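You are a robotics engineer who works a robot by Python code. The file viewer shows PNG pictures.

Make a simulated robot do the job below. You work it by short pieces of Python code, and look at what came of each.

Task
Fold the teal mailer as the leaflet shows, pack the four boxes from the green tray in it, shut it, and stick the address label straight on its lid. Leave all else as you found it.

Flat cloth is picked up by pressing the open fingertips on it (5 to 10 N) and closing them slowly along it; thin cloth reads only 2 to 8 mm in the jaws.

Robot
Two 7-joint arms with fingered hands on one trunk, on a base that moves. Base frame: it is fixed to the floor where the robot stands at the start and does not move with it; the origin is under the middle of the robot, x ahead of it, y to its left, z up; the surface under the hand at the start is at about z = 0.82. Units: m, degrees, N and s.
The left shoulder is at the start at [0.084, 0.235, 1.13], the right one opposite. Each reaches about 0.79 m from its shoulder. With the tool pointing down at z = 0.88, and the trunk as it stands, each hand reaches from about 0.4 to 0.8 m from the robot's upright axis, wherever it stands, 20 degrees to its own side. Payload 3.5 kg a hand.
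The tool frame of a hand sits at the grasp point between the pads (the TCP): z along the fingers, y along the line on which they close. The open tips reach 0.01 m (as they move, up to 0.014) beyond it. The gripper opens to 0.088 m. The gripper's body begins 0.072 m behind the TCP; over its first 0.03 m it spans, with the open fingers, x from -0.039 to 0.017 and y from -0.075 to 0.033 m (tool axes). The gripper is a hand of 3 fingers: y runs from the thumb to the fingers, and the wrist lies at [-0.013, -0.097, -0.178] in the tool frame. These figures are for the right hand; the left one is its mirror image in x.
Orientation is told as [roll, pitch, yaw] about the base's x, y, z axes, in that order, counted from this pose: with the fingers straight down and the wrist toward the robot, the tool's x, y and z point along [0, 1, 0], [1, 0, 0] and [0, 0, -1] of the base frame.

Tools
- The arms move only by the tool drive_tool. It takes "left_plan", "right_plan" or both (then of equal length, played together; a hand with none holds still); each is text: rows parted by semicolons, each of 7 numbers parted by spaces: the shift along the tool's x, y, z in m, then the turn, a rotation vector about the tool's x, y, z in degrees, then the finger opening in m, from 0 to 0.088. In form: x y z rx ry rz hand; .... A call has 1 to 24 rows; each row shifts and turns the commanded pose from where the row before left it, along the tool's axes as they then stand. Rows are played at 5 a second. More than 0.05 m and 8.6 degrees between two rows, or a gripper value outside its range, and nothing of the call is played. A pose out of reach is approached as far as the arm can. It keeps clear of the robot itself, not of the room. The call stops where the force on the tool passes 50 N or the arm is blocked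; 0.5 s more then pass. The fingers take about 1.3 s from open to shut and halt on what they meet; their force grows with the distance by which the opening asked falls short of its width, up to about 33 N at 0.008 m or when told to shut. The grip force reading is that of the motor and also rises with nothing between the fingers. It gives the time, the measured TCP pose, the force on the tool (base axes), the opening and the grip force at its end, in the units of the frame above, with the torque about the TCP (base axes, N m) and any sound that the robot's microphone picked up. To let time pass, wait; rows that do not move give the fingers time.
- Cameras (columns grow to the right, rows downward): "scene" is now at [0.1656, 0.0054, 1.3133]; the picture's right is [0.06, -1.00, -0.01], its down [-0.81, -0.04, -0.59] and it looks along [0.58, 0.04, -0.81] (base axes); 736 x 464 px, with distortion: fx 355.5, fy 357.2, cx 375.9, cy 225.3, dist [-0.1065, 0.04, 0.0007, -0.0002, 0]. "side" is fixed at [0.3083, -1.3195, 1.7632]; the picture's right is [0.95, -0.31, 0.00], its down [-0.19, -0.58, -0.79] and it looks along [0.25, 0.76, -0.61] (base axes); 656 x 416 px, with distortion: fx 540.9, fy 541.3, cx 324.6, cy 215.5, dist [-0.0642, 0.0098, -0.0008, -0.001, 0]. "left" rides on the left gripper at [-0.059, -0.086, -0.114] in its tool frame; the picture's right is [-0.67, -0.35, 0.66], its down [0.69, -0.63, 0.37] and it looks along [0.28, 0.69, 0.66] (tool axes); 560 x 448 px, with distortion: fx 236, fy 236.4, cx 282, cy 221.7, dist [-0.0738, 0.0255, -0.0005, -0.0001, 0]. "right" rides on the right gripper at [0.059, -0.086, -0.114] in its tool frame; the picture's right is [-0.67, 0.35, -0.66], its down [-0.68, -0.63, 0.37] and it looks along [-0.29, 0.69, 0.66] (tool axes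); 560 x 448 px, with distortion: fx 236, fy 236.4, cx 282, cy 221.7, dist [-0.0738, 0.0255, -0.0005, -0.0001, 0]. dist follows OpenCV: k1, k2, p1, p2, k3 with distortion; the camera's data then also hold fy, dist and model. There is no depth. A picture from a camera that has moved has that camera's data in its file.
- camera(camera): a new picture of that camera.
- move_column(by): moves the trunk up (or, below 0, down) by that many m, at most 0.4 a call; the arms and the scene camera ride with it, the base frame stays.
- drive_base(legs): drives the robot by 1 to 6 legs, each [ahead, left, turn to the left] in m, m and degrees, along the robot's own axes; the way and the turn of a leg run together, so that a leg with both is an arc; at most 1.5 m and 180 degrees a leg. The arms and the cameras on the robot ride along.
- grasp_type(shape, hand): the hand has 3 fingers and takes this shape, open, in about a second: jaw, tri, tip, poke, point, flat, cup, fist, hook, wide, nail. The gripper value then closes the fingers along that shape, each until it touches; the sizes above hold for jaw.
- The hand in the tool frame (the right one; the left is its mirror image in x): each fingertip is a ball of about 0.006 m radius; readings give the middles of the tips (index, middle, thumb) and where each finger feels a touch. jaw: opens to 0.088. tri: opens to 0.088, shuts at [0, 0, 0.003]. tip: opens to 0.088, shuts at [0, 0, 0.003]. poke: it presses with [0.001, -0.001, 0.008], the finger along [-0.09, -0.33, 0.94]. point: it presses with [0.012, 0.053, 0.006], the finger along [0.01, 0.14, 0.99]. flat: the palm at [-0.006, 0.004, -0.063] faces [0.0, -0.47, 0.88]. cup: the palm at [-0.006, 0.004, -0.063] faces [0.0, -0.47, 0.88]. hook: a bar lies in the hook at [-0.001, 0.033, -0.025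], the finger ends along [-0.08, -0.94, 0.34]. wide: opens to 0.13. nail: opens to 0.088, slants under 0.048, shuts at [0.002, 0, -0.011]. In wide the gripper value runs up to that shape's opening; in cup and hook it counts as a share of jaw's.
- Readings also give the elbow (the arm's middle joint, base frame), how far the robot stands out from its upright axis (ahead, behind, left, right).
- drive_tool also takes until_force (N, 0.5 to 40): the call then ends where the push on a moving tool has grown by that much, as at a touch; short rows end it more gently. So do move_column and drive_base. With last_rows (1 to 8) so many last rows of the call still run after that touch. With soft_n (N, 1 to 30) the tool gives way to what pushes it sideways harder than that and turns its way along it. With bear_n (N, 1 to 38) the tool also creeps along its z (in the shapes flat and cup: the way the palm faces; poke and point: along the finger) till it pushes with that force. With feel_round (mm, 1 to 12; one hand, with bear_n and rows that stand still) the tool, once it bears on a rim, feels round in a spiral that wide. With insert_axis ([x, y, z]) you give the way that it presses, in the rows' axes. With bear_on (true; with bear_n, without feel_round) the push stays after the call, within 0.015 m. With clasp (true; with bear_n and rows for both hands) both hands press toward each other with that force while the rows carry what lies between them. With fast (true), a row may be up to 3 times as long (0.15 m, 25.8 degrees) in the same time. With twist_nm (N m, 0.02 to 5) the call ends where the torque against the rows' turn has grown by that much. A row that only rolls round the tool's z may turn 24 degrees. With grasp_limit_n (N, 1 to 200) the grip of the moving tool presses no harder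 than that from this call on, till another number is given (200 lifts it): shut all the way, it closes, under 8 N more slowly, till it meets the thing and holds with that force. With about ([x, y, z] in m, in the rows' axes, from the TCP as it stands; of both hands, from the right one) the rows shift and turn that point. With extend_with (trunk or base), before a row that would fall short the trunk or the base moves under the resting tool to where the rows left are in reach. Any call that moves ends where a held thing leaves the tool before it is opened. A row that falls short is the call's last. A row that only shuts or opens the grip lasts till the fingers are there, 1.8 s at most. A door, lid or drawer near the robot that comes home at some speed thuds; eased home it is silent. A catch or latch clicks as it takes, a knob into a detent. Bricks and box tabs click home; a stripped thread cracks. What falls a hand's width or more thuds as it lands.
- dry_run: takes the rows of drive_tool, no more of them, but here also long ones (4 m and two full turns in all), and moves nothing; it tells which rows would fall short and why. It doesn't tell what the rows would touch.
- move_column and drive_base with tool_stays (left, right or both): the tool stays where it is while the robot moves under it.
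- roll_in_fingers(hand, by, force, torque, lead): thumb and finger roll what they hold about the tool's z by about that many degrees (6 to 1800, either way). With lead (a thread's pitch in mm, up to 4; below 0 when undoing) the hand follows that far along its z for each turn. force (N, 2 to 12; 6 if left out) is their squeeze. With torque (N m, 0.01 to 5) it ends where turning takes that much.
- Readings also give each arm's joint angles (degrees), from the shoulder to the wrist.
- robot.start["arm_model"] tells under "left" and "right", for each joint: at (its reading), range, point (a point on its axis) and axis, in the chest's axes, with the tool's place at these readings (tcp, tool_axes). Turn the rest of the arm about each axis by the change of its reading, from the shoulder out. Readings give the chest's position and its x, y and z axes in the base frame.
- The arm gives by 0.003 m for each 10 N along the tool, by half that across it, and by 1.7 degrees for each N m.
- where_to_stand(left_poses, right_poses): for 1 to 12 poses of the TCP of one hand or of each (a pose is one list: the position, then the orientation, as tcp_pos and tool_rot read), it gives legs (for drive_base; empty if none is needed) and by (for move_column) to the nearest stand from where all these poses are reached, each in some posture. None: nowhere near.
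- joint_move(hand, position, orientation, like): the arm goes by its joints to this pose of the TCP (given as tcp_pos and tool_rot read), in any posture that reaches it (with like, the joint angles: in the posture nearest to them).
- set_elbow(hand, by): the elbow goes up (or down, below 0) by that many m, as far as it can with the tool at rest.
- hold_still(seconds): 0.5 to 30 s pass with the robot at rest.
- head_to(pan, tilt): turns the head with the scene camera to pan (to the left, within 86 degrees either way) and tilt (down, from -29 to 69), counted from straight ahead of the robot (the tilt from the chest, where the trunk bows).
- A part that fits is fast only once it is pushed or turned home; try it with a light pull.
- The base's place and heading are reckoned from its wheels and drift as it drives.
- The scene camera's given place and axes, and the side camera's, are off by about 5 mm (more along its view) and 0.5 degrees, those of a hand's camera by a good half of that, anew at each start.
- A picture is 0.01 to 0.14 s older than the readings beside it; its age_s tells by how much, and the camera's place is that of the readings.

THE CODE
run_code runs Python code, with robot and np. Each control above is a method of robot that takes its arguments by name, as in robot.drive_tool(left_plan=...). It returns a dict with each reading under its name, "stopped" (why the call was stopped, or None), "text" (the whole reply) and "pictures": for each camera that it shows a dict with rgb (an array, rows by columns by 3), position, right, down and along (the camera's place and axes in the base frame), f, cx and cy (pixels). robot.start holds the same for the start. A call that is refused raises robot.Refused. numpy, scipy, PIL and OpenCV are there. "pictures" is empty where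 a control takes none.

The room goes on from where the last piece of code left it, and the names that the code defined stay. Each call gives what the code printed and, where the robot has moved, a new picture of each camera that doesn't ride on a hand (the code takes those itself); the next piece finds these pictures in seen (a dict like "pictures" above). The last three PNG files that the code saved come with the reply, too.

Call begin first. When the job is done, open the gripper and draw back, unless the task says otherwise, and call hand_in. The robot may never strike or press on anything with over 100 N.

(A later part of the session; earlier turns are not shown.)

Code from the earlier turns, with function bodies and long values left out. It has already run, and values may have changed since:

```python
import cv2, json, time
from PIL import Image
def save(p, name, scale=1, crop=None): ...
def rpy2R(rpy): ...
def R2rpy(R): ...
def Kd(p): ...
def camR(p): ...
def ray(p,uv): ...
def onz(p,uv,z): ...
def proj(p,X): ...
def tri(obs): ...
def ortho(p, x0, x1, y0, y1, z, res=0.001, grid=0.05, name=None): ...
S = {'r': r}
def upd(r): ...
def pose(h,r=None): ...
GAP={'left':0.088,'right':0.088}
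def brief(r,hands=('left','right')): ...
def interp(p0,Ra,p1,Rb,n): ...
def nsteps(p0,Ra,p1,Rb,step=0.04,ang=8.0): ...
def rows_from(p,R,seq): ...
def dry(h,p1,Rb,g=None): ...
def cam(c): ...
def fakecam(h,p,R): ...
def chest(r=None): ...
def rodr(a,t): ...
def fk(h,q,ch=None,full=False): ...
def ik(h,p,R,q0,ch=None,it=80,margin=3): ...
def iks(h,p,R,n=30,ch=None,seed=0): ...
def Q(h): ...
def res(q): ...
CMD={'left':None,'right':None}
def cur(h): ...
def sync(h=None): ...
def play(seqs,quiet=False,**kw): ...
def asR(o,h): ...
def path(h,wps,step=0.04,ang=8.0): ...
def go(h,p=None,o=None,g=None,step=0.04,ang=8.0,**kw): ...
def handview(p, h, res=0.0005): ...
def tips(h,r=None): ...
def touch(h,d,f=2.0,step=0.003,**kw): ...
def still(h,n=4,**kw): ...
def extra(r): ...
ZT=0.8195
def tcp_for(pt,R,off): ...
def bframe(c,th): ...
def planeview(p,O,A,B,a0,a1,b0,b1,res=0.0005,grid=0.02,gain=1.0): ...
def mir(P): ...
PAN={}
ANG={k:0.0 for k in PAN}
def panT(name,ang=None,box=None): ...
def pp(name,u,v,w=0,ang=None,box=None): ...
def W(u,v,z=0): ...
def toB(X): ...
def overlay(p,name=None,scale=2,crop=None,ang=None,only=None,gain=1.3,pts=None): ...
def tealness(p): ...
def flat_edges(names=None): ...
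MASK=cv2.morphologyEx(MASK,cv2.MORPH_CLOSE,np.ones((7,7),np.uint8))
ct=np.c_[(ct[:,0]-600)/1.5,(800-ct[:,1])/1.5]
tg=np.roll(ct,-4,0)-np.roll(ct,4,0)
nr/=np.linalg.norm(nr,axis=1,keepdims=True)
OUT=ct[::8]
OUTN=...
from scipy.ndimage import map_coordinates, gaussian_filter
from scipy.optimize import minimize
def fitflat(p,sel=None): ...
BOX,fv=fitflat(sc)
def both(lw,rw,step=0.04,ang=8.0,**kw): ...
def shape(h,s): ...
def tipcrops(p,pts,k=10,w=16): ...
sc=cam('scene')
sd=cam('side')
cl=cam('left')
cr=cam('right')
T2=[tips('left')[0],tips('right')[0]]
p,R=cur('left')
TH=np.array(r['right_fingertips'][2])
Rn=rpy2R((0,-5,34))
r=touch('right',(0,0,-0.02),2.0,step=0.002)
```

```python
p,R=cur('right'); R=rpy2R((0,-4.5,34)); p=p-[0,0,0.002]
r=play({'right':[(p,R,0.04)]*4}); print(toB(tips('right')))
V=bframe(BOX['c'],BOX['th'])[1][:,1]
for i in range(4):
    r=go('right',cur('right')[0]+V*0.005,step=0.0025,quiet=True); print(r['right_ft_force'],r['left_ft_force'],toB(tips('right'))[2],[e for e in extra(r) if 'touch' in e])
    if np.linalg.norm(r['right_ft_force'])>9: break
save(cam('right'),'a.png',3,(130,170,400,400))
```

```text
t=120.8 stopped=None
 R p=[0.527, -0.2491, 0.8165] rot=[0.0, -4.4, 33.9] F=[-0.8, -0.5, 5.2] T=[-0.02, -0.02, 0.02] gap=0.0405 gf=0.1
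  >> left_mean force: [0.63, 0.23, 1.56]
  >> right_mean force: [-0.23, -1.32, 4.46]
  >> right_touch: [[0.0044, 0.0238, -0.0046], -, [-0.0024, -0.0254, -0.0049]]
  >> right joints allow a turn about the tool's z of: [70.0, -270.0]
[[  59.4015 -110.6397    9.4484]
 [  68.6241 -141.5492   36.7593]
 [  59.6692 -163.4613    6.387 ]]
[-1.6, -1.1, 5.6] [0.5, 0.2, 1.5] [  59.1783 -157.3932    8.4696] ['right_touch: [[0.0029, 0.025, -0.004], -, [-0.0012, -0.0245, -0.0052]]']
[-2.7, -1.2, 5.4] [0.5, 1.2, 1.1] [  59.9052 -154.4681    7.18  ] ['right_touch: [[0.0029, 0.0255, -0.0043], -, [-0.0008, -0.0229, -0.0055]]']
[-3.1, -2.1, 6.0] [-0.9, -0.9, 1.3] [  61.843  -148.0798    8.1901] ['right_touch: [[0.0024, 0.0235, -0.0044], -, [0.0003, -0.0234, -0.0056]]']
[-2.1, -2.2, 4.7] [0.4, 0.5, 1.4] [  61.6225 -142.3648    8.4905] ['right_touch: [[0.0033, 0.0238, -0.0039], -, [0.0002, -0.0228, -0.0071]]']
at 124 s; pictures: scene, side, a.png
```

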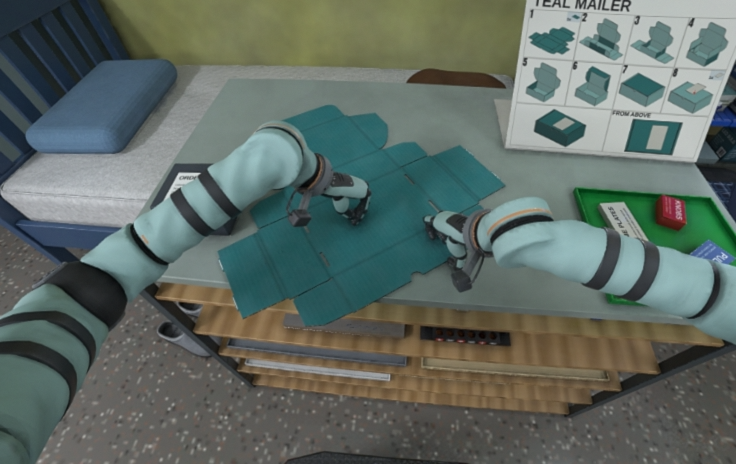

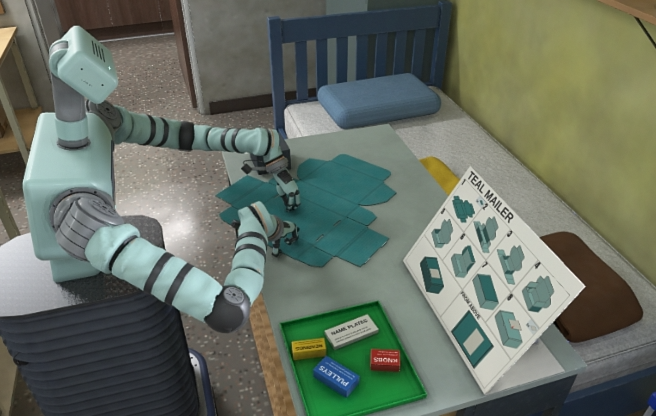

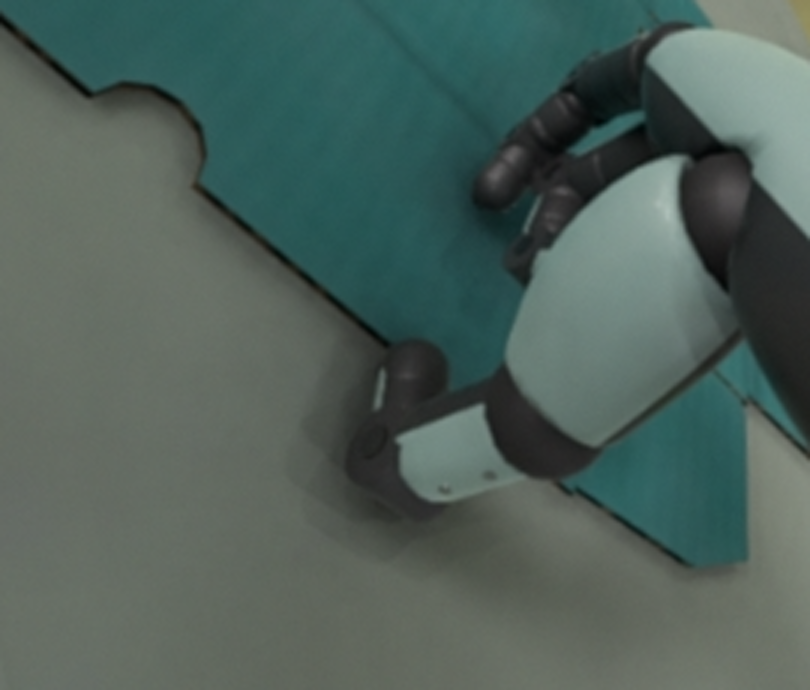

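```python
r=both([(cur('left')[0]+[0,0,0.06],None)],[(cur('right')[0]-V*0.01+[0,0,0.06],None)])
import re
def qtips(h,plan):
    t=robot.dry_run(**{h+'_plan':plan})['text']; m=re.search(h+r' fingertips at the last pose[^:]*: (\[\[.*\]\])',t); return np.array(json.loads(m.group(1)))
def qcmd(h):
    g=GAP[h]; a=qtips(h,'0 0 0 0 0 0 %.4f'%g); cols=[]
    for d in ('1 0 0','0 1 0'):
        cols.append((qtips(h,d+' 0 0 0 %.4f'%g)-a).mean(0))
    M=np.c_[cols[0],cols[1],np.cross(*cols)]; U,_,Vt=np.linalg.svd(M); R=U@Vt
    return (a-np.array(S['r'][h+'_fingertips'])@R.T).mean(0),R
for h in ('left','right'):
    t0=time.time(); p,R=qcmd(h); print(h,p,R2rpy(R),'| mine',cur(h)[0],R2rpy(cur(h)[1]),'| meas',S['r'][h+'_tcp_pos'],S['r'][h+'_tool_rot'],time.time()-t0)
```

```text
t=125.3 stopped=None
 L p=[0.5897, -0.0853, 0.8917] rot=[0.1, -0.2, -60.4] F=[-0.2, -0.1, 0.9] T=[0.0, 0.01, 0.01] gap=0.0000 gf=32.6
 R p=[0.5364, -0.243, 0.8747] rot=[0.0, -4.5, 33.9] F=[-0.2, -0.2, 1.2] T=[0.0, 0.05, 0.01] gap=0.0402 gf=0.1
  >> left joints allow a turn about the tool's z of: [100.0, -100.0]
  >> right joints allow a turn about the tool's z of: [60.0, -280.0]
left [ 0.5912 -0.0852  0.8908] [  0.1718  -0.2865 -60.2698] | mine [ 0.5908 -0.0855  0.8893] [  0.1  -0.1 -60.3] | meas [0.5897, -0.0853, 0.8917] [0.1, -0.2, -60.4] 3.758715867996216
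right [ 0.5367 -0.2429  0.8756] [-0.1348 -4.5302 33.9527] | mine [ 0.5367 -0.2446  0.8767] [-0.  -4.5 34. ] | meas [0.5364, -0.243, 0.8747] [0.0, -4.5, 33.9] 3.974585771560669
at 125 s; pictures: scene, side
```

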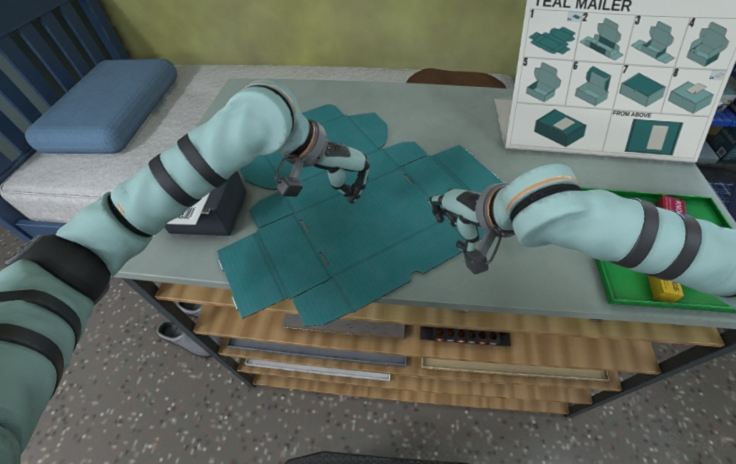

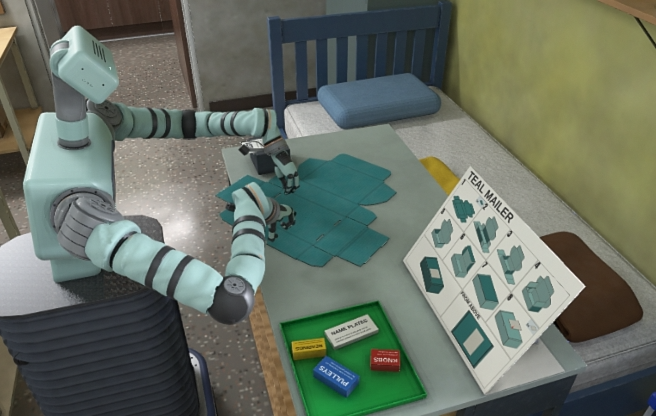

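```python
def cur(h):
    if CMD[h] is None: CMD[h]=qcmd(h)
    return CMD[h]
sync()
r=both([((0.62,0.0,1.0),(0,0,-30))],[((0.60,-0.36,0.98),(0,0,20))],quiet=True)
shape('left','poke'); shape('right','poke')
sc=cam('scene'); BOX,fv=fitflat(sc); print(BOX,fv)
PK={'right':np.array([0.001,0.003,0.0035]),'left':np.array([-0.001,0.003,0.0035])}
RL=rpy2R((0,-10,-20)); RR=rpy2R((0,-5,10))
NL=(-115,304); NR=(197,88)
r=both([(tcp_for(W(*NL,100),RL,PK['left']),RL),(tcp_for(W(*NL,25),RL,PK['left']),RL)],[(tcp_for(W(*NR,100),RR,PK['right']),RR),(tcp_for(W(*NR,25),RR,PK['right']),RR)])
print(r['left_fingertips'],r['right_fingertips'],toB(tips('left')[0]),toB(tips('right')[0]),r['left_elbow'],r['right_elbow'])
Image.fromarray(np.hstack([overlay(cam('left'),scale=3,crop=(130,130,430,400),pts=[W(*NL)]),overlay(cam('right'),scale=3,crop=(130,130,430,400),pts=[W(*NR)])])).save('b.png')
```

```text
{'c': array([ 0.613 , -0.1149]), 'th': np.float64(35.707860410081636)} -0.2496904730796814
t=133.4 stopped=None
 L p=[0.7898, 0.1586, 0.8476] rot=[-0.3, -9.9, -19.9] F=[-0.6, 0.0, 0.2] T=[-0.02, -0.01, 0.03] gap=0.0000 gf=0.1
 R p=[0.799, -0.2238, 0.8535] rot=[0.1, -4.9, 10.1] F=[0.4, 0.2, -0.3] T=[-0.02, 0.01, -0.03] gap=0.0000 gf=0.1
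  >> right hand out of reach, approached as far as the arm can: row 9 (row 9: the arm is stretched; short by 0.009 m and 0.0 degrees)
  >> left joints allow a turn about the tool's z of: [0.0, -80.0]
  >> right joints allow a turn about the tool's z of: [10.0, 0.0]
[[-0.0021, -0.0001, 0.0019], [0.0088, -0.0038, -0.0391], [-0.0053, -0.0032, -0.0334]] [[0.0024, -0.0001, 0.002], [-0.0073, -0.0022, -0.0391], [0.0052, -0.0014, -0.034]] [-117.49    301.6102   26.222 ] [194.8745  88.6078  32.0029] [0.3871, 0.1778, 1.0328] [0.4138, -0.3303, 1.0786]
at 133 s; pictures: scene, side, b.png
```

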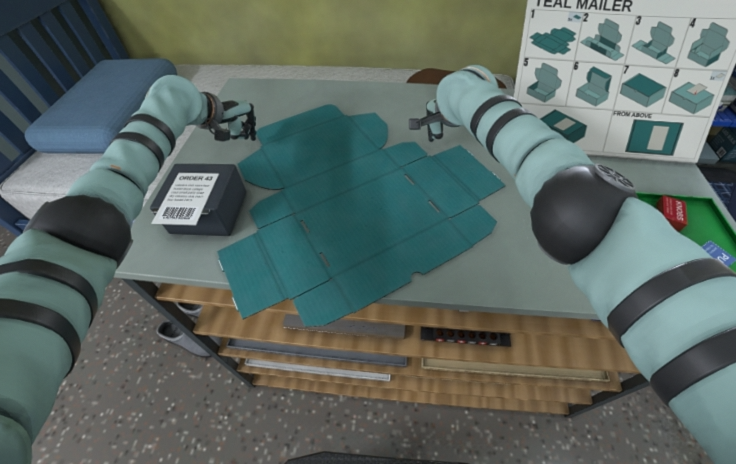

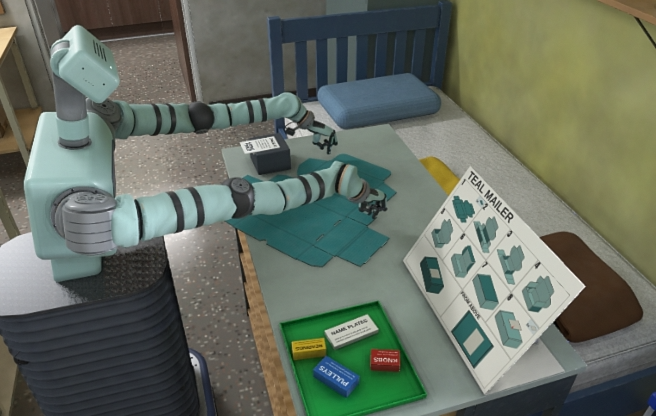

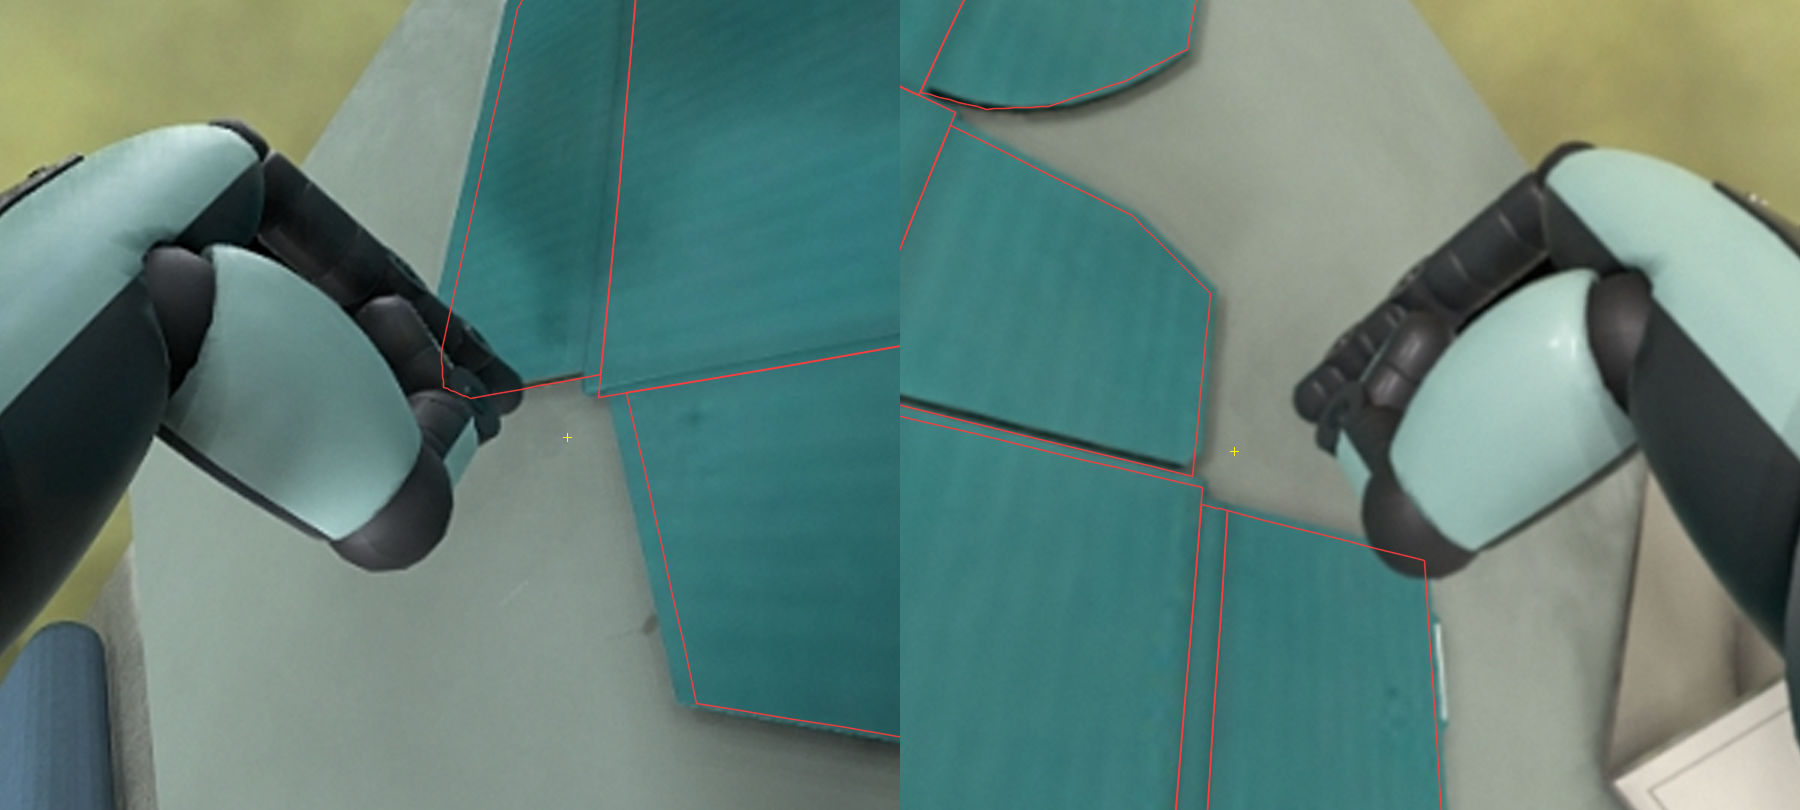

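```python
PK={'right':np.array([0.002,0.0,0.002]),'left':np.array([-0.002,0.0,0.002])}
RL=rpy2R((0,-22,-5)); RR=rpy2R((0,-20,5))
NL=(-113,307); NR=(197,86)
r=both([(tcp_for(W(*NL,14),RL,PK['left']),RL)],[(tcp_for(W(*NR,14),RR,PK['right']),RR)],quiet=True)
for z in (8,6,5,4):
    r=play({'left':[(tcp_for(W(*NL,z),RL,PK['left']),RL,0.088)]*4,'right':[(tcp_for(W(*NR,z),RR,PK['right']),RR,0.088)]*4},quiet=True)
    print(z,toB(tips('left')[0]),toB(tips('right')[0]),extra(r))
```

```text
8 [-113.2057  306.5668    7.6987] [196.8099  87.1226   7.9825] ['left_mean force: [-0.01, -0.31, 0.06]', 'right_mean force: [-0.23, -0.12, 0.06]']
6 [-112.8885  307.6935    5.8987] [198.9423  90.2978   5.2695] ['left_mean force: [0.27, -0.03, 0.27]', 'left_touch: [[-0.0014, -0.0034, 0.0066], -, -]', 'right_mean force: [-0.11, 0.29, 0.66]', 'right_touch: [[0.0027, 0.0046, 0.0085], -, -]']
5 [-112.3759  307.3755    5.2475] [196.5054  86.7497   5.5786] ['left_mean force: [-0.74, 0.36, 2.54]', 'left_touch: [[-0.0041, 0.0025, 0.0088], -, -]', 'right_mean force: [0.49, 0.11, 2.35]', 'right_touch: [[0.004, 0.0007, 0.009], -, -]']
4 [-113.6739  306.2199    3.9275] [193.0147  84.3449   6.2709] ['left_mean force: [-0.25, 0.36, 2.05]', 'left_touch: [[-0.0024, 0.0002, 0.0064], -, -]', 'right_mean force: [1.57, -0.48, 5.39]', 'right_touch: [[0.0056, -0.0026, 0.0069], -, -]']
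at 140 s; pictures: scene, side
```

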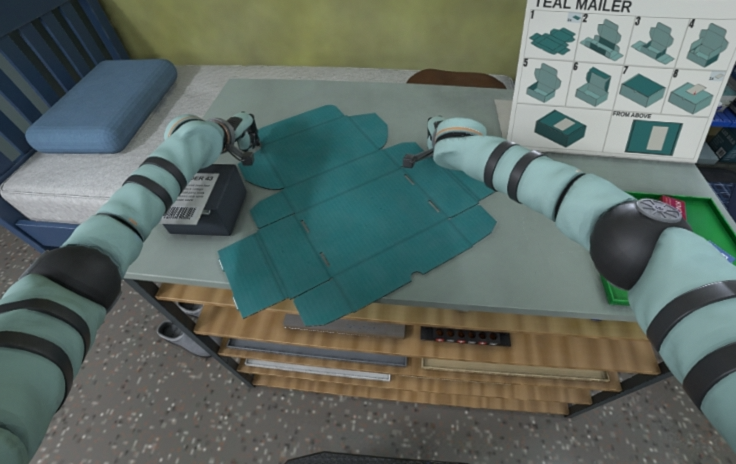

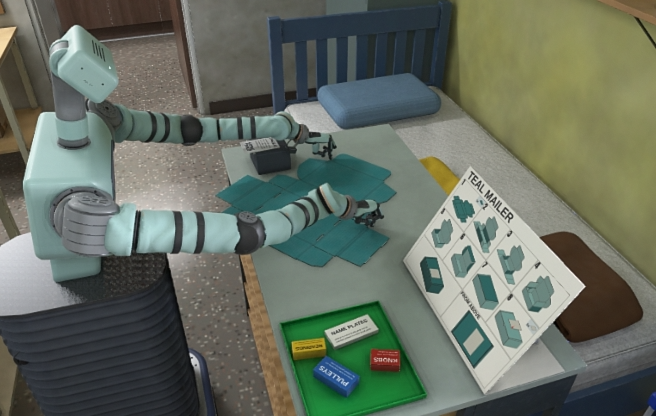

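```python
def Wb(c,th,u,v,z=0):
    O,B=bframe(c,th); return O+B@(np.array([u,v,z])/1000.)
c0=BOX['c'].copy(); th0=BOX['th']; c1=np.array([0.575,-0.178]); th1=20.0
NL=(-110,301); NR=(196,82)
sl=[];sr=[]
for t in np.linspace(0,1,23)[1:]:
    c=c0+(c1-c0)*t; th=th0+(th1-th0)*t
    RL=rpy2R((0,-22+4*t,-5)); RR=rpy2R((0,-20+8*t,5))
    sl.append((tcp_for(Wb(c,th,*NL,5),RL,PK['left']),RL,0.088)); sr.append((tcp_for(Wb(c,th,*NR,5.3),RR,PK['right']),RR,0.088))
r=play({'left':sl,'right':sr})
BOX=dict(c=c1,th=th1); sc=cam('scene'); BOX,fv=fitflat(sc); print(BOX,fv); print(toB(tips('left')[0]),toB(tips('right')[0]))
_=overlay(sc,'a.png',3,(150,80,600,350))
```

```text
t=145.3 stopped=None
 L p=[0.8188, 0.0291, 0.8273] rot=[0.0, -18.0, -4.9] F=[-1.3, 0.7, 2.1] T=[-0.03, 0.02, -0.02] gap=0.0000 gf=0.1
 R p=[0.7202, -0.3358, 0.8275] rot=[0.1, -11.9, 4.9] F=[-0.7, -1.4, 3.9] T=[0.02, -0.02, -0.02] gap=0.0000 gf=0.0
  >> left_touch: [[-0.0045, 0.0031, 0.0094], -, -]
  >> right_touch: [[0.005, -0.0041, 0.0071], -, -]
  >> left joints allow a turn about the tool's z of: [10.0, -50.0]
  >> right joints allow a turn about the tool's z of: [90.0, -20.0]
{'c': array([ 0.5752, -0.1771]), 'th': np.float64(19.818141153816885)} -0.24552392959594727
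[-108.3968  300.0757    6.2972] [194.384   78.1454   7.1848]
at 145 s; pictures: scene, side, a.png
```

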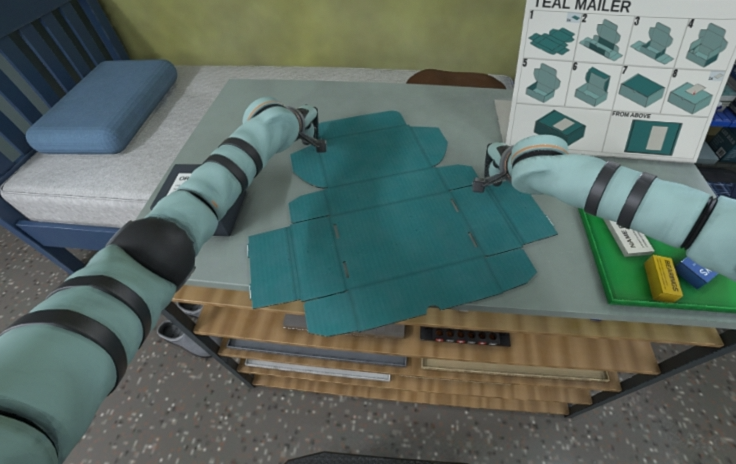

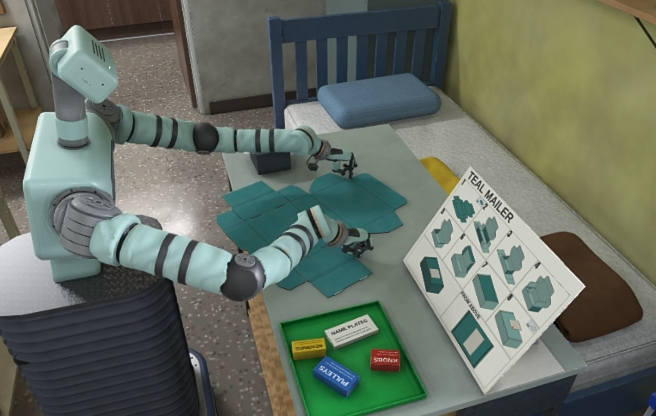

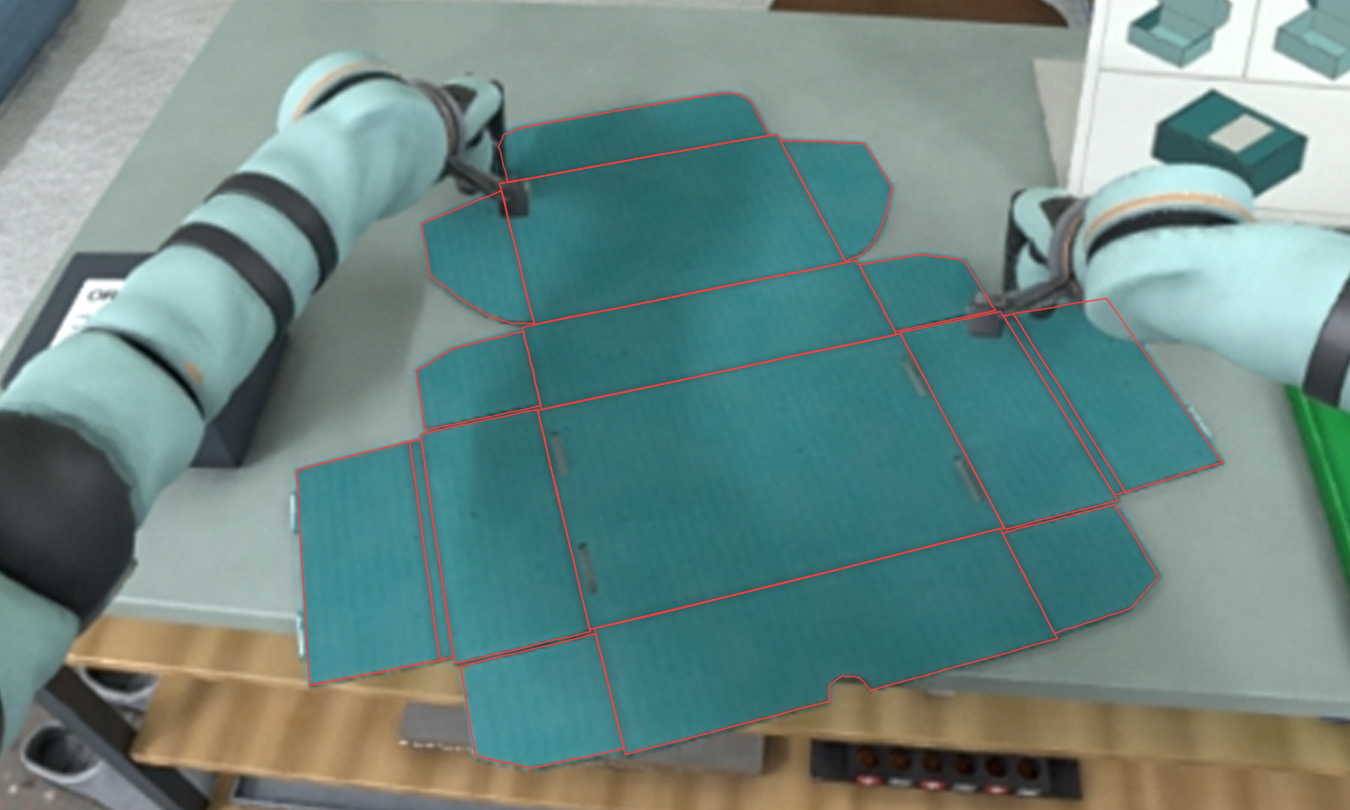

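```python
c0=c1.copy(); th0=th1; c1=np.array([0.497,-0.184]); th1=-1.0
sl=[];sr=[]
for t in np.linspace(0,1,25)[1:]:
    c=c0+(c1-c0)*t; th=th0+(th1-th0)*t
    RL=rpy2R((0,-18,-5)); RR=rpy2R((0,-12+7*t,5))
    sl.append((tcp_for(Wb(c,th,*NL,5),RL,PK['left']),RL,0.088)); sr.append((tcp_for(Wb(c,th,*NR,5.3),RR,PK['right']),RR,0.088))
r=play({'left':sl,'right':sr})
r=both([(cur('left')[0]+[0.003,0.003,0.02],None),((0.62,0.0,1.05),(0,0,-20))],[(cur('right')[0]+[0.003,-0.003,0.02],None),((0.55,-0.42,1.03),(0,0,20))])
BOX=dict(c=c1,th=th1); sc=cam('scene'); BOX,fv=fitflat(sc); print(BOX,fv)
_=overlay(sc,'a.png',3,(150,100,620,380))
```

```text
t=150.5 stopped=None
 L p=[0.7988, -0.0782, 0.8269] rot=[0.1, -18.0, -4.8] F=[1.6, 0.6, 2.5] T=[-0.03, 0.0, -0.03] gap=0.0000 gf=0.0
 R p=[0.5767, -0.3828, 0.8278] rot=[0.1, -5.3, 4.9] F=[0.3, 0.0, 4.6] T=[0.06, 0.02, 0.06] gap=0.0000 gf=0.0
  >> left_touch: [[-0.0038, 0.0, 0.0067], -, -]
  >> right_touch: [[0.0046, -0.0029, 0.0074], -, -]
  >> left joints allow a turn about the tool's z of: [20.0, -40.0]
  >> right joints allow a turn about the tool's z of: [60.0, -40.0]
t=153.6 stopped=None
 L p=[0.6205, -0.0003, 1.0495] rot=[0.0, 0.2, -19.9] F=[0.4, 0.2, -0.1] T=[-0.02, 0.03, 0.03] gap=0.0000 gf=0.1
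 R p=[0.55, -0.4182, 1.0296] rot=[0.2, 0.0, 19.8] F=[-0.2, -0.6, 0.0] T=[-0.02, 0.01, 0.02] gap=0.0000 gf=0.0
  >> left joints allow a turn about the tool's z of: [90.0, -110.0]
  >> right joints allow a turn about the tool's z of: [120.0, -90.0]
{'c': array([ 0.5003, -0.1866]), 'th': np.float64(-0.432751798455164)} -0.28320276737213135
at 154 s; pictures: scene, side, a.png
```

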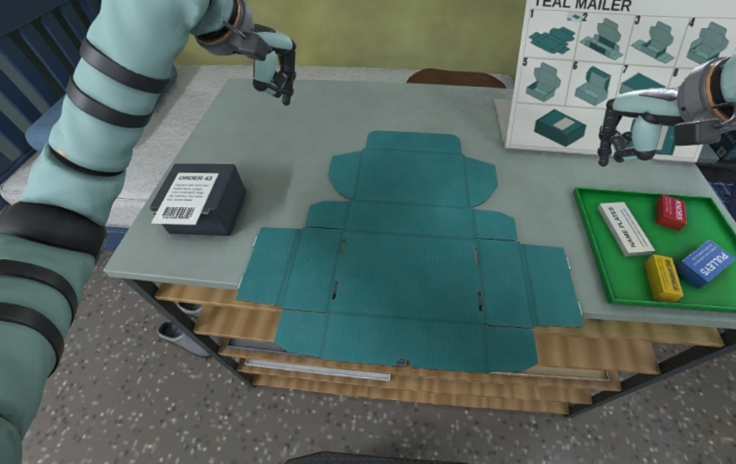

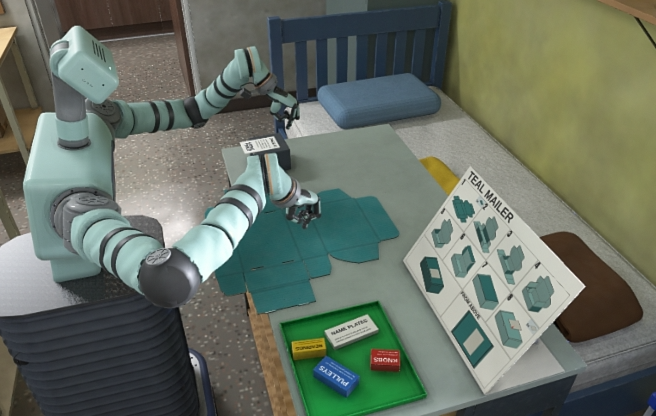

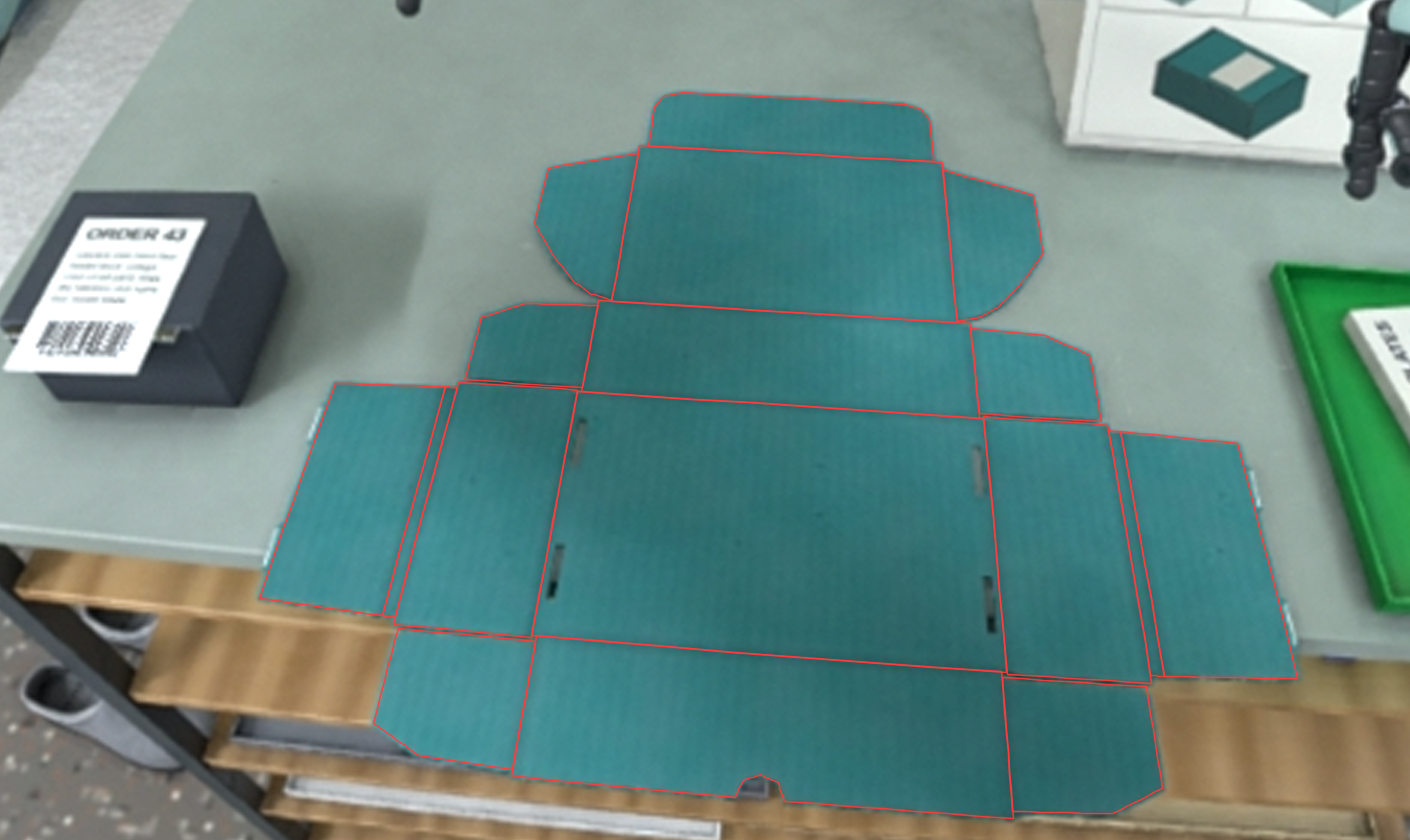

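```python
r=both([((0.62,0.0,1.05),(0,0,-20))],[((0.60,-0.40,1.03),(0,0,20))],quiet=True)
r=upd(robot.drive_base(legs=[[-0.14,0,0]])); sync(); print(r['robot x, y, heading'])
upd(robot.head_to(pan=0,tilt=38))
SHP={'left':'poke','right':'poke'}
def shape(h,s):
    r=upd(robot.grasp_type(shape=s,hand=h)); GAP[h]=0.088; SHP[h]=s; return r
def caps(a,b,r0,r1,n=5): return [(np.array(a)+(np.array(b)-np.array(a))*t,r0+(r1-r0)*t) for t in np.linspace(0,1,n)]
def handsph(h,tp=None,sh=None):
    s=1 if h=='right' else -1; m=np.array([s,1,1.]); sh=sh or SHP[h]
    tp=np.array(tp if tp is not None else S['r'][h+'_fingertips'])*m
    L=[('wrist',np.array([-0.013,-0.097,-0.178]),0.052),('flange',np.array([-0.013,-0.058,-0.130]),0.040),('cam',np.array([0.063,-0.094,-0.122]),0.025),('camarm',np.array([0.03,-0.078,-0.125]),0.012)]
    L+=[('palm',a,r) for a,r in caps((-0.008,-0.028,-0.102),(-0.005,0.012,-0.072),0.026,0.02,3)]
    for nm,b,t in (('index',(0.004,0.024,-0.068),tp[0]),('middle',(-0.014,0.024,-0.068),tp[1]),('thumb',(0.004,-0.024,-0.078),tp[2])):
        b=np.array(b); d=t-b; l=np.linalg.norm(d); tot=0.078 if nm!='thumb' else 0.09
        out=np.cross(d/l,[1,0,0]) if nm!='thumb' else -np.cross(d/l,[1,0,0]); out/=np.linalg.norm(out)
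        k=(b+t)/2+out*np.sqrt(max(0,tot**2-l**2))*0.42
        L+=[(nm,a,r) for a,r in caps(b,k,0.010 if nm!='thumb' else 0.015,0.009 if nm!='thumb' else 0.012,4)+caps(k,t,0.009,0.0065,5)[1:-1]]+[(nm+'tip',t,0.0065)]
    return [(n,a*m,r) for n,a,r in L]
OBS={'table':((0.450,-0.81,ZT-0.022),(1.1,0.33,ZT)),'shelves':((0.452,-0.80,0),(1.1,0.32,ZT-0.05)),'dispenser':((0.52,0.122,ZT),(0.66,0.245,0.91)),'tray':((0.455,-0.78,ZT),(0.71,-0.495,0.857)),'leaflet':((0.815,-0.83,ZT),(1.02,-0.385,1.1))}
def dbox(X,lo,hi):
    d=np.maximum(np.maximum(np.array(lo)-X,X-np.array(hi)),-1e9); o=np.linalg.norm(np.maximum(d,0),axis=-1); return o+np.minimum(d.max(-1),0)
def dpanel(X,k,ang=None):
    R,t=panT(k,ang); Y=(X-t)@R*1000; P=np.array(PAN[k][3],np.float32)
    e=np.array([max(0,-cv2.pointPolygonTest(P,(float(a),float(b)),True)) for a,b,_ in Y]); return np.hypot(e,Y[:,2])/1000-0.001
def bodysph(h,p,R,q=None,tp=None,sh=None):
    L=[(n,p+R@a,r) for n,a,r in handsph(h,tp,sh)]
    if q is not None:
        pts=fk(h,q,full=True)[2]
        L+=[('forearm',a,r) for a,r in caps(pts[3],pts[5],0.052,0.045,7)]+[('upper',a,r) for a,r in caps(pts[1],pts[3],0.06,0.055,5)]
    return L
def check(seqs,angs=None,thr=0.012,tp={},sh={},pan=True,every=1):
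    q={h:Q(h) for h in ('left','right')}; n=max(len(s) for s in seqs.values()); worst={}
    for i in range(n):
        Bs={}
        for h in ('left','right'):
            if h in seqs:
                p,R,_=seqs[h][min(i,len(seqs[h])-1)]; q[h],e=ik(h,p,R,q[h],margin=1)
                if e>0.003 and (h,'reach') not in worst: worst[(h,'reach')]=(-e,i)
            else: p,R=pose(h)
            Bs[h]=bodysph(h,p,R,q[h],tp.get(h),sh.get(h))
        if i%every and i!=n-1: continue
        def note(key,d):
            if d<thr and (key not in worst or d<worst[key][0]): worst[key]=(d,i)
        for h in seqs:
            X=np.array([b[1] for b in Bs[h]]); rr=np.array([b[2] for b in Bs[h]])
            for k,(lo,hi) in OBS.items():
                d=dbox(X,lo,hi)-rr
                for j in np.where(d<thr)[0]: note((h,Bs[h][j][0],k),d[j])
            if pan:
                a=angs[min(i,len(angs)-1)] if angs is not None else None
                for k in PAN:
                    d=dpanel(X,k,a)-rr
                    for j in np.where(d<thr)[0]: note((h,Bs[h][j][0],k),d[j])
        X=np.array([b[1] for b in Bs['left']]); Y=np.array([b[1] for b in Bs['right']])
        D=np.linalg.norm(X[:,None]-Y[None],axis=2)-np.array([b[2] for b in Bs['left']])[:,None]-np.array([b[2] for b in Bs['right']])[None]
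        a,b=np.unravel_index(D.argmin(),D.shape); note(('LR',Bs['left'][a][0],Bs['right'][b][0]),D[a,b]-0.005)
    print('check:',', '.join('%s %.0fmm@%d'%('/'.join(k),v[0]*1000,v[1]) for k,v in sorted(worst.items(),key=lambda kv:kv[1][0])) or 'clear', '| q',{h:np.round(q[h]).astype(int).tolist() for h in seqs})
def dryseq(seqs):
    a={}
    n=max(len(s) for s in seqs.values())
    for h,s in seqs.items():
        s=list(s)+[s[-1]]*(n-len(s))
        idx=np.unique(np.round(np.linspace(0,n-1,min(n,24))).astype(int)); a[h+'_plan']=';'.join(rows_from(*cur(h),[s[i] for i in idx]))
    print('\n'.join(l for l in robot.dry_run(**a)['text'].split('\n') if 'fingertips at' not in l))
sc=cam('scene'); BOX,fv=fitflat(sc); print(BOX,fv)
shape('right','point'); shape('left','jaw'); GAP['left']=0.0
r=still('left',8)
PT={'right':np.array([0.011,0.053,0.0]),'left':np.array([-0.011,0.053,0.0])}
RR=rpy2R((0,-42,30)); RL=rpy2R((0,0,-80))
def arcF(a,rho=50,u=35,off=7.5):
    a=np.radians(a); return W(u,-76-rho*np.cos(a)-off*np.sin(a),1+rho*np.sin(a)-off*np.cos(a))
sr=path('right',[(tcp_for(W(50,-185,80),RR,PT['right']),RR),(tcp_for(W(50,-175,-45),RR,PT['right']),RR),(tcp_for(W(35,-126,-45),RR,PT['right']),RR)])
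sl=path('left',[(W(-10,5,80),RL),(W(-10,5,18),RL)])
check({'left':sl,'right':sr}); dryseq({'left':sl,'right':sr})
```

```text
[-0.0983, -0.1757, 0.1]
{'c': array([ 0.5004, -0.1853]), 'th': np.float64(-0.3632080073640976)} -0.24491827189922333
check: left/middletip/base 7mm@9, left/indextip/base 8mm@9, left/thumbtip/base 9mm@9, left/middletip/table 9mm@9, left/indextip/table 10mm@9, left/thumbtip/table 12mm@9, right/index/F 12mm@12 | q {'left': [66, 10, -17, 56, 85, -98, -21], 'right': [-8, -12, -5, 110, 65, -40, -59]}
every row is in reach
at 165 s; pictures: scene, side
```

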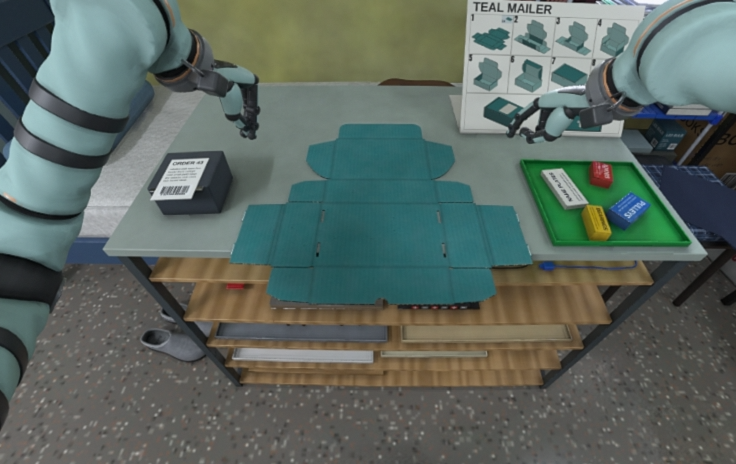

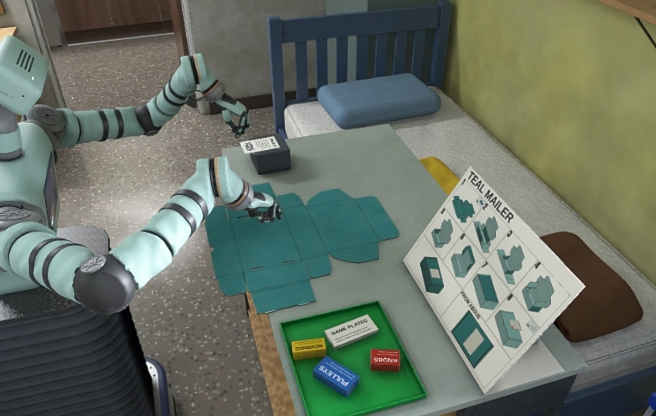

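```python
r=play({'left':sl,'right':sr})
r=touch('left',(0,0,-0.012),2.5,step=0.002,quiet=True)
r=play({'left':[(*cur('left'),0.0)]*8},bear_n=12,bear_on=True)
print(toB(tips('right')),r['right_elbow'],Q('right'))
save(cam('right'),'a.png',2)
```

```text
t=168.0 stopped=None
 L p=[0.4973, -0.1298, 0.9378] rot=[-0.3, 0.1, -64.9] F=[-0.6, -0.1, 0.5] T=[0.01, 0.0, 0.01] gap=0.0003 gf=33.2
 R p=[0.3281, -0.2956, 0.9063] rot=[1.0, -31.8, 26.9] F=[0.4, 0.0, 0.5] T=[0.0, -0.03, -0.03] gap=0.0000 gf=0.0
  >> right hand out of reach, approached as far as the arm can: row 6 (row 6: the arm would meet the robot's body; short by 0.028 m and 4.0 degrees)
  >> left joints allow a turn about the tool's z of: [60.0, -130.0]
  >> right joints allow a turn about the tool's z of: [0.0, -290.0]
t=171.5 stopped=None
 L p=[0.4973, -0.1302, 0.8884] rot=[-0.3, 0.1, -64.9] F=[0.5, 0.2, 0.3] T=[-0.04, 0.01, 0.02] gap=0.0003 gf=33.5
  >> left_mean force: [0.13, -0.09, -0.08]
  >> left_still pressing with: 12
  >> right_mean force: [0.12, -0.23, -0.02]
  >> left joints allow a turn about the tool's z of: [60.0, -130.0]
[[  80.4433 -136.9775  115.3546]
 [ 132.7191 -195.7746  124.0628]
 [  93.617  -169.3389  119.7923]] [-0.0364, -0.3802, 0.8112] [  4.8  -6.5  -2.9 144.3  46.7 -89.6   5.9]
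at 171 s; pictures: scene, side, a.png
```

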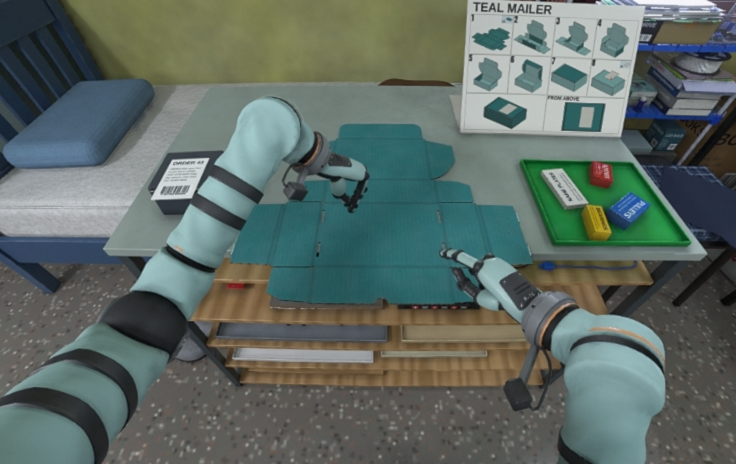

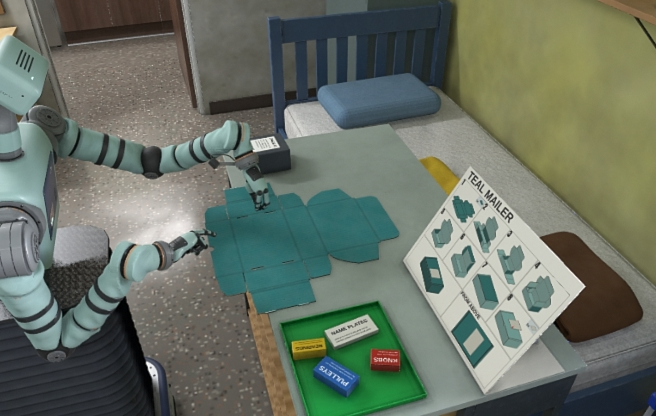

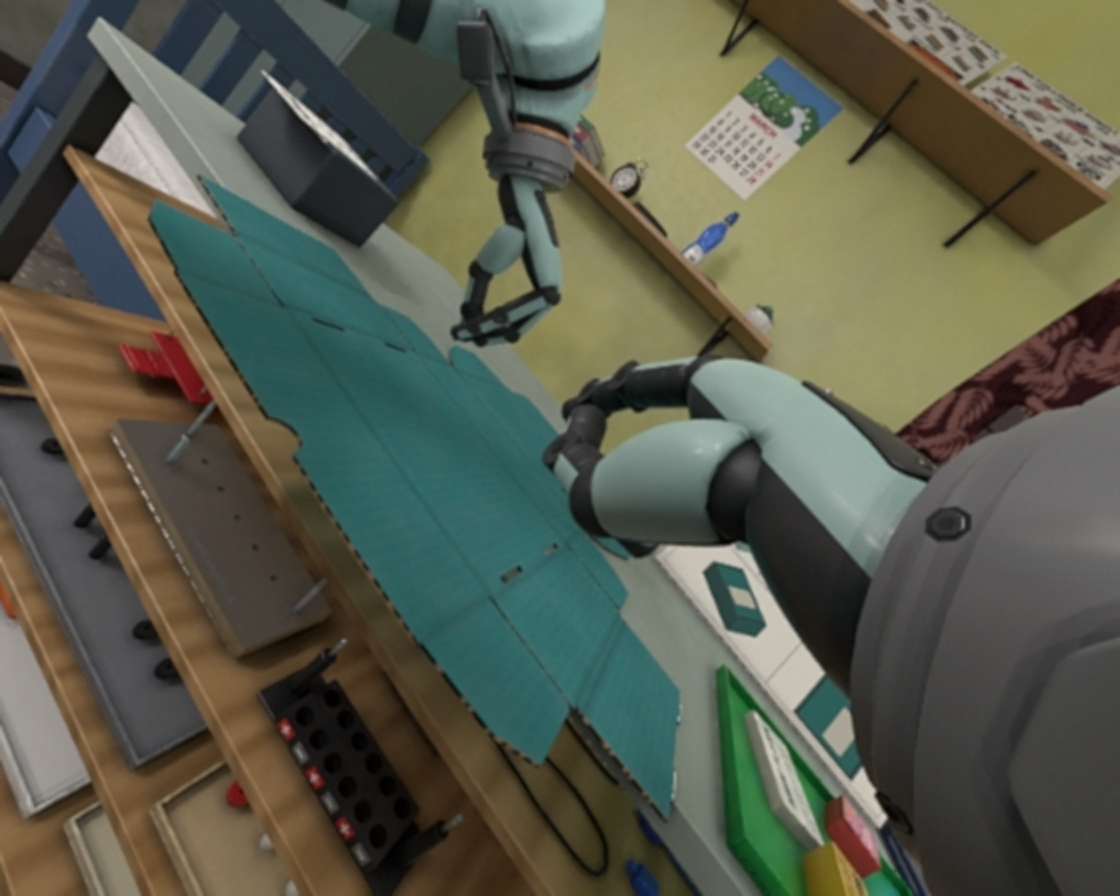

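```python
_play=play
class Halt(Exception): pass
def play(seqs,quiet=False,ok=False,**kw):
    r=_play(seqs,quiet,**kw)
    if 'short' in r['text'] and not ok: raise Halt('fell short')
    if r['stopped'] is not None and not ok and 'until_force' not in kw: raise Halt('stopped')
    return r
sync()
r=go('left',cur('left')[0]+[0,0,0.03],g=0.03,quiet=True)
shape('left','poke')
r=upd(robot.move_column(by=0.05)); sync(); print(r['chest position'],r['chest axes'],r['right_tcp_pos'],r['left_tcp_pos'])
r=upd(robot.set_elbow(hand='right',by=0.08)); sync(); print(r['right_elbow'],Q('right'))
RR=rpy2R((0,-38,45)); RL=rpy2R((0,-8,-65))
sr=path('right',[(tcp_for(W(75,-180,60),RR,PT['right']),RR),(tcp_for(W(70,-175,-45),RR,PT['right']),RR),(tcp_for(W(35,-126,-45),RR,PT['right']),RR)])
sl=path('left',[(tcp_for(W(-10,5,18),RL,PK['left']),RL)])
check({'left':sl,'right':sr}); dryseq({'left':sl,'right':sr})
```

```text
[-0.0889, -0.1759, 1.1704] [[0.9929, -0.0001, -0.1189], [0.0001, 1.0, 0.0004], [0.1189, -0.0004, 0.9929]] [0.328, -0.296, 0.9538] [0.4981, -0.1299, 0.9671]
[0.0359, -0.6226, 0.9604] [ 18.   47.5 -30.  141.1  28.  -66.   59.7]
check: right/middle/F 2mm@7, right/palm/F 6mm@7, right/index/F 7mm@7, left/indextip/base 8mm@3, left/indextip/table 11mm@3, right/middle/eFR 11mm@7, right/palm/eFR 12mm@7 | q {'left': [58, 15, -31, 56, 84, -67, -22], 'right': [17, 37, -47, 94, 1, 0, 32]}
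every row is in reach
at 176 s; pictures: scene, side
```

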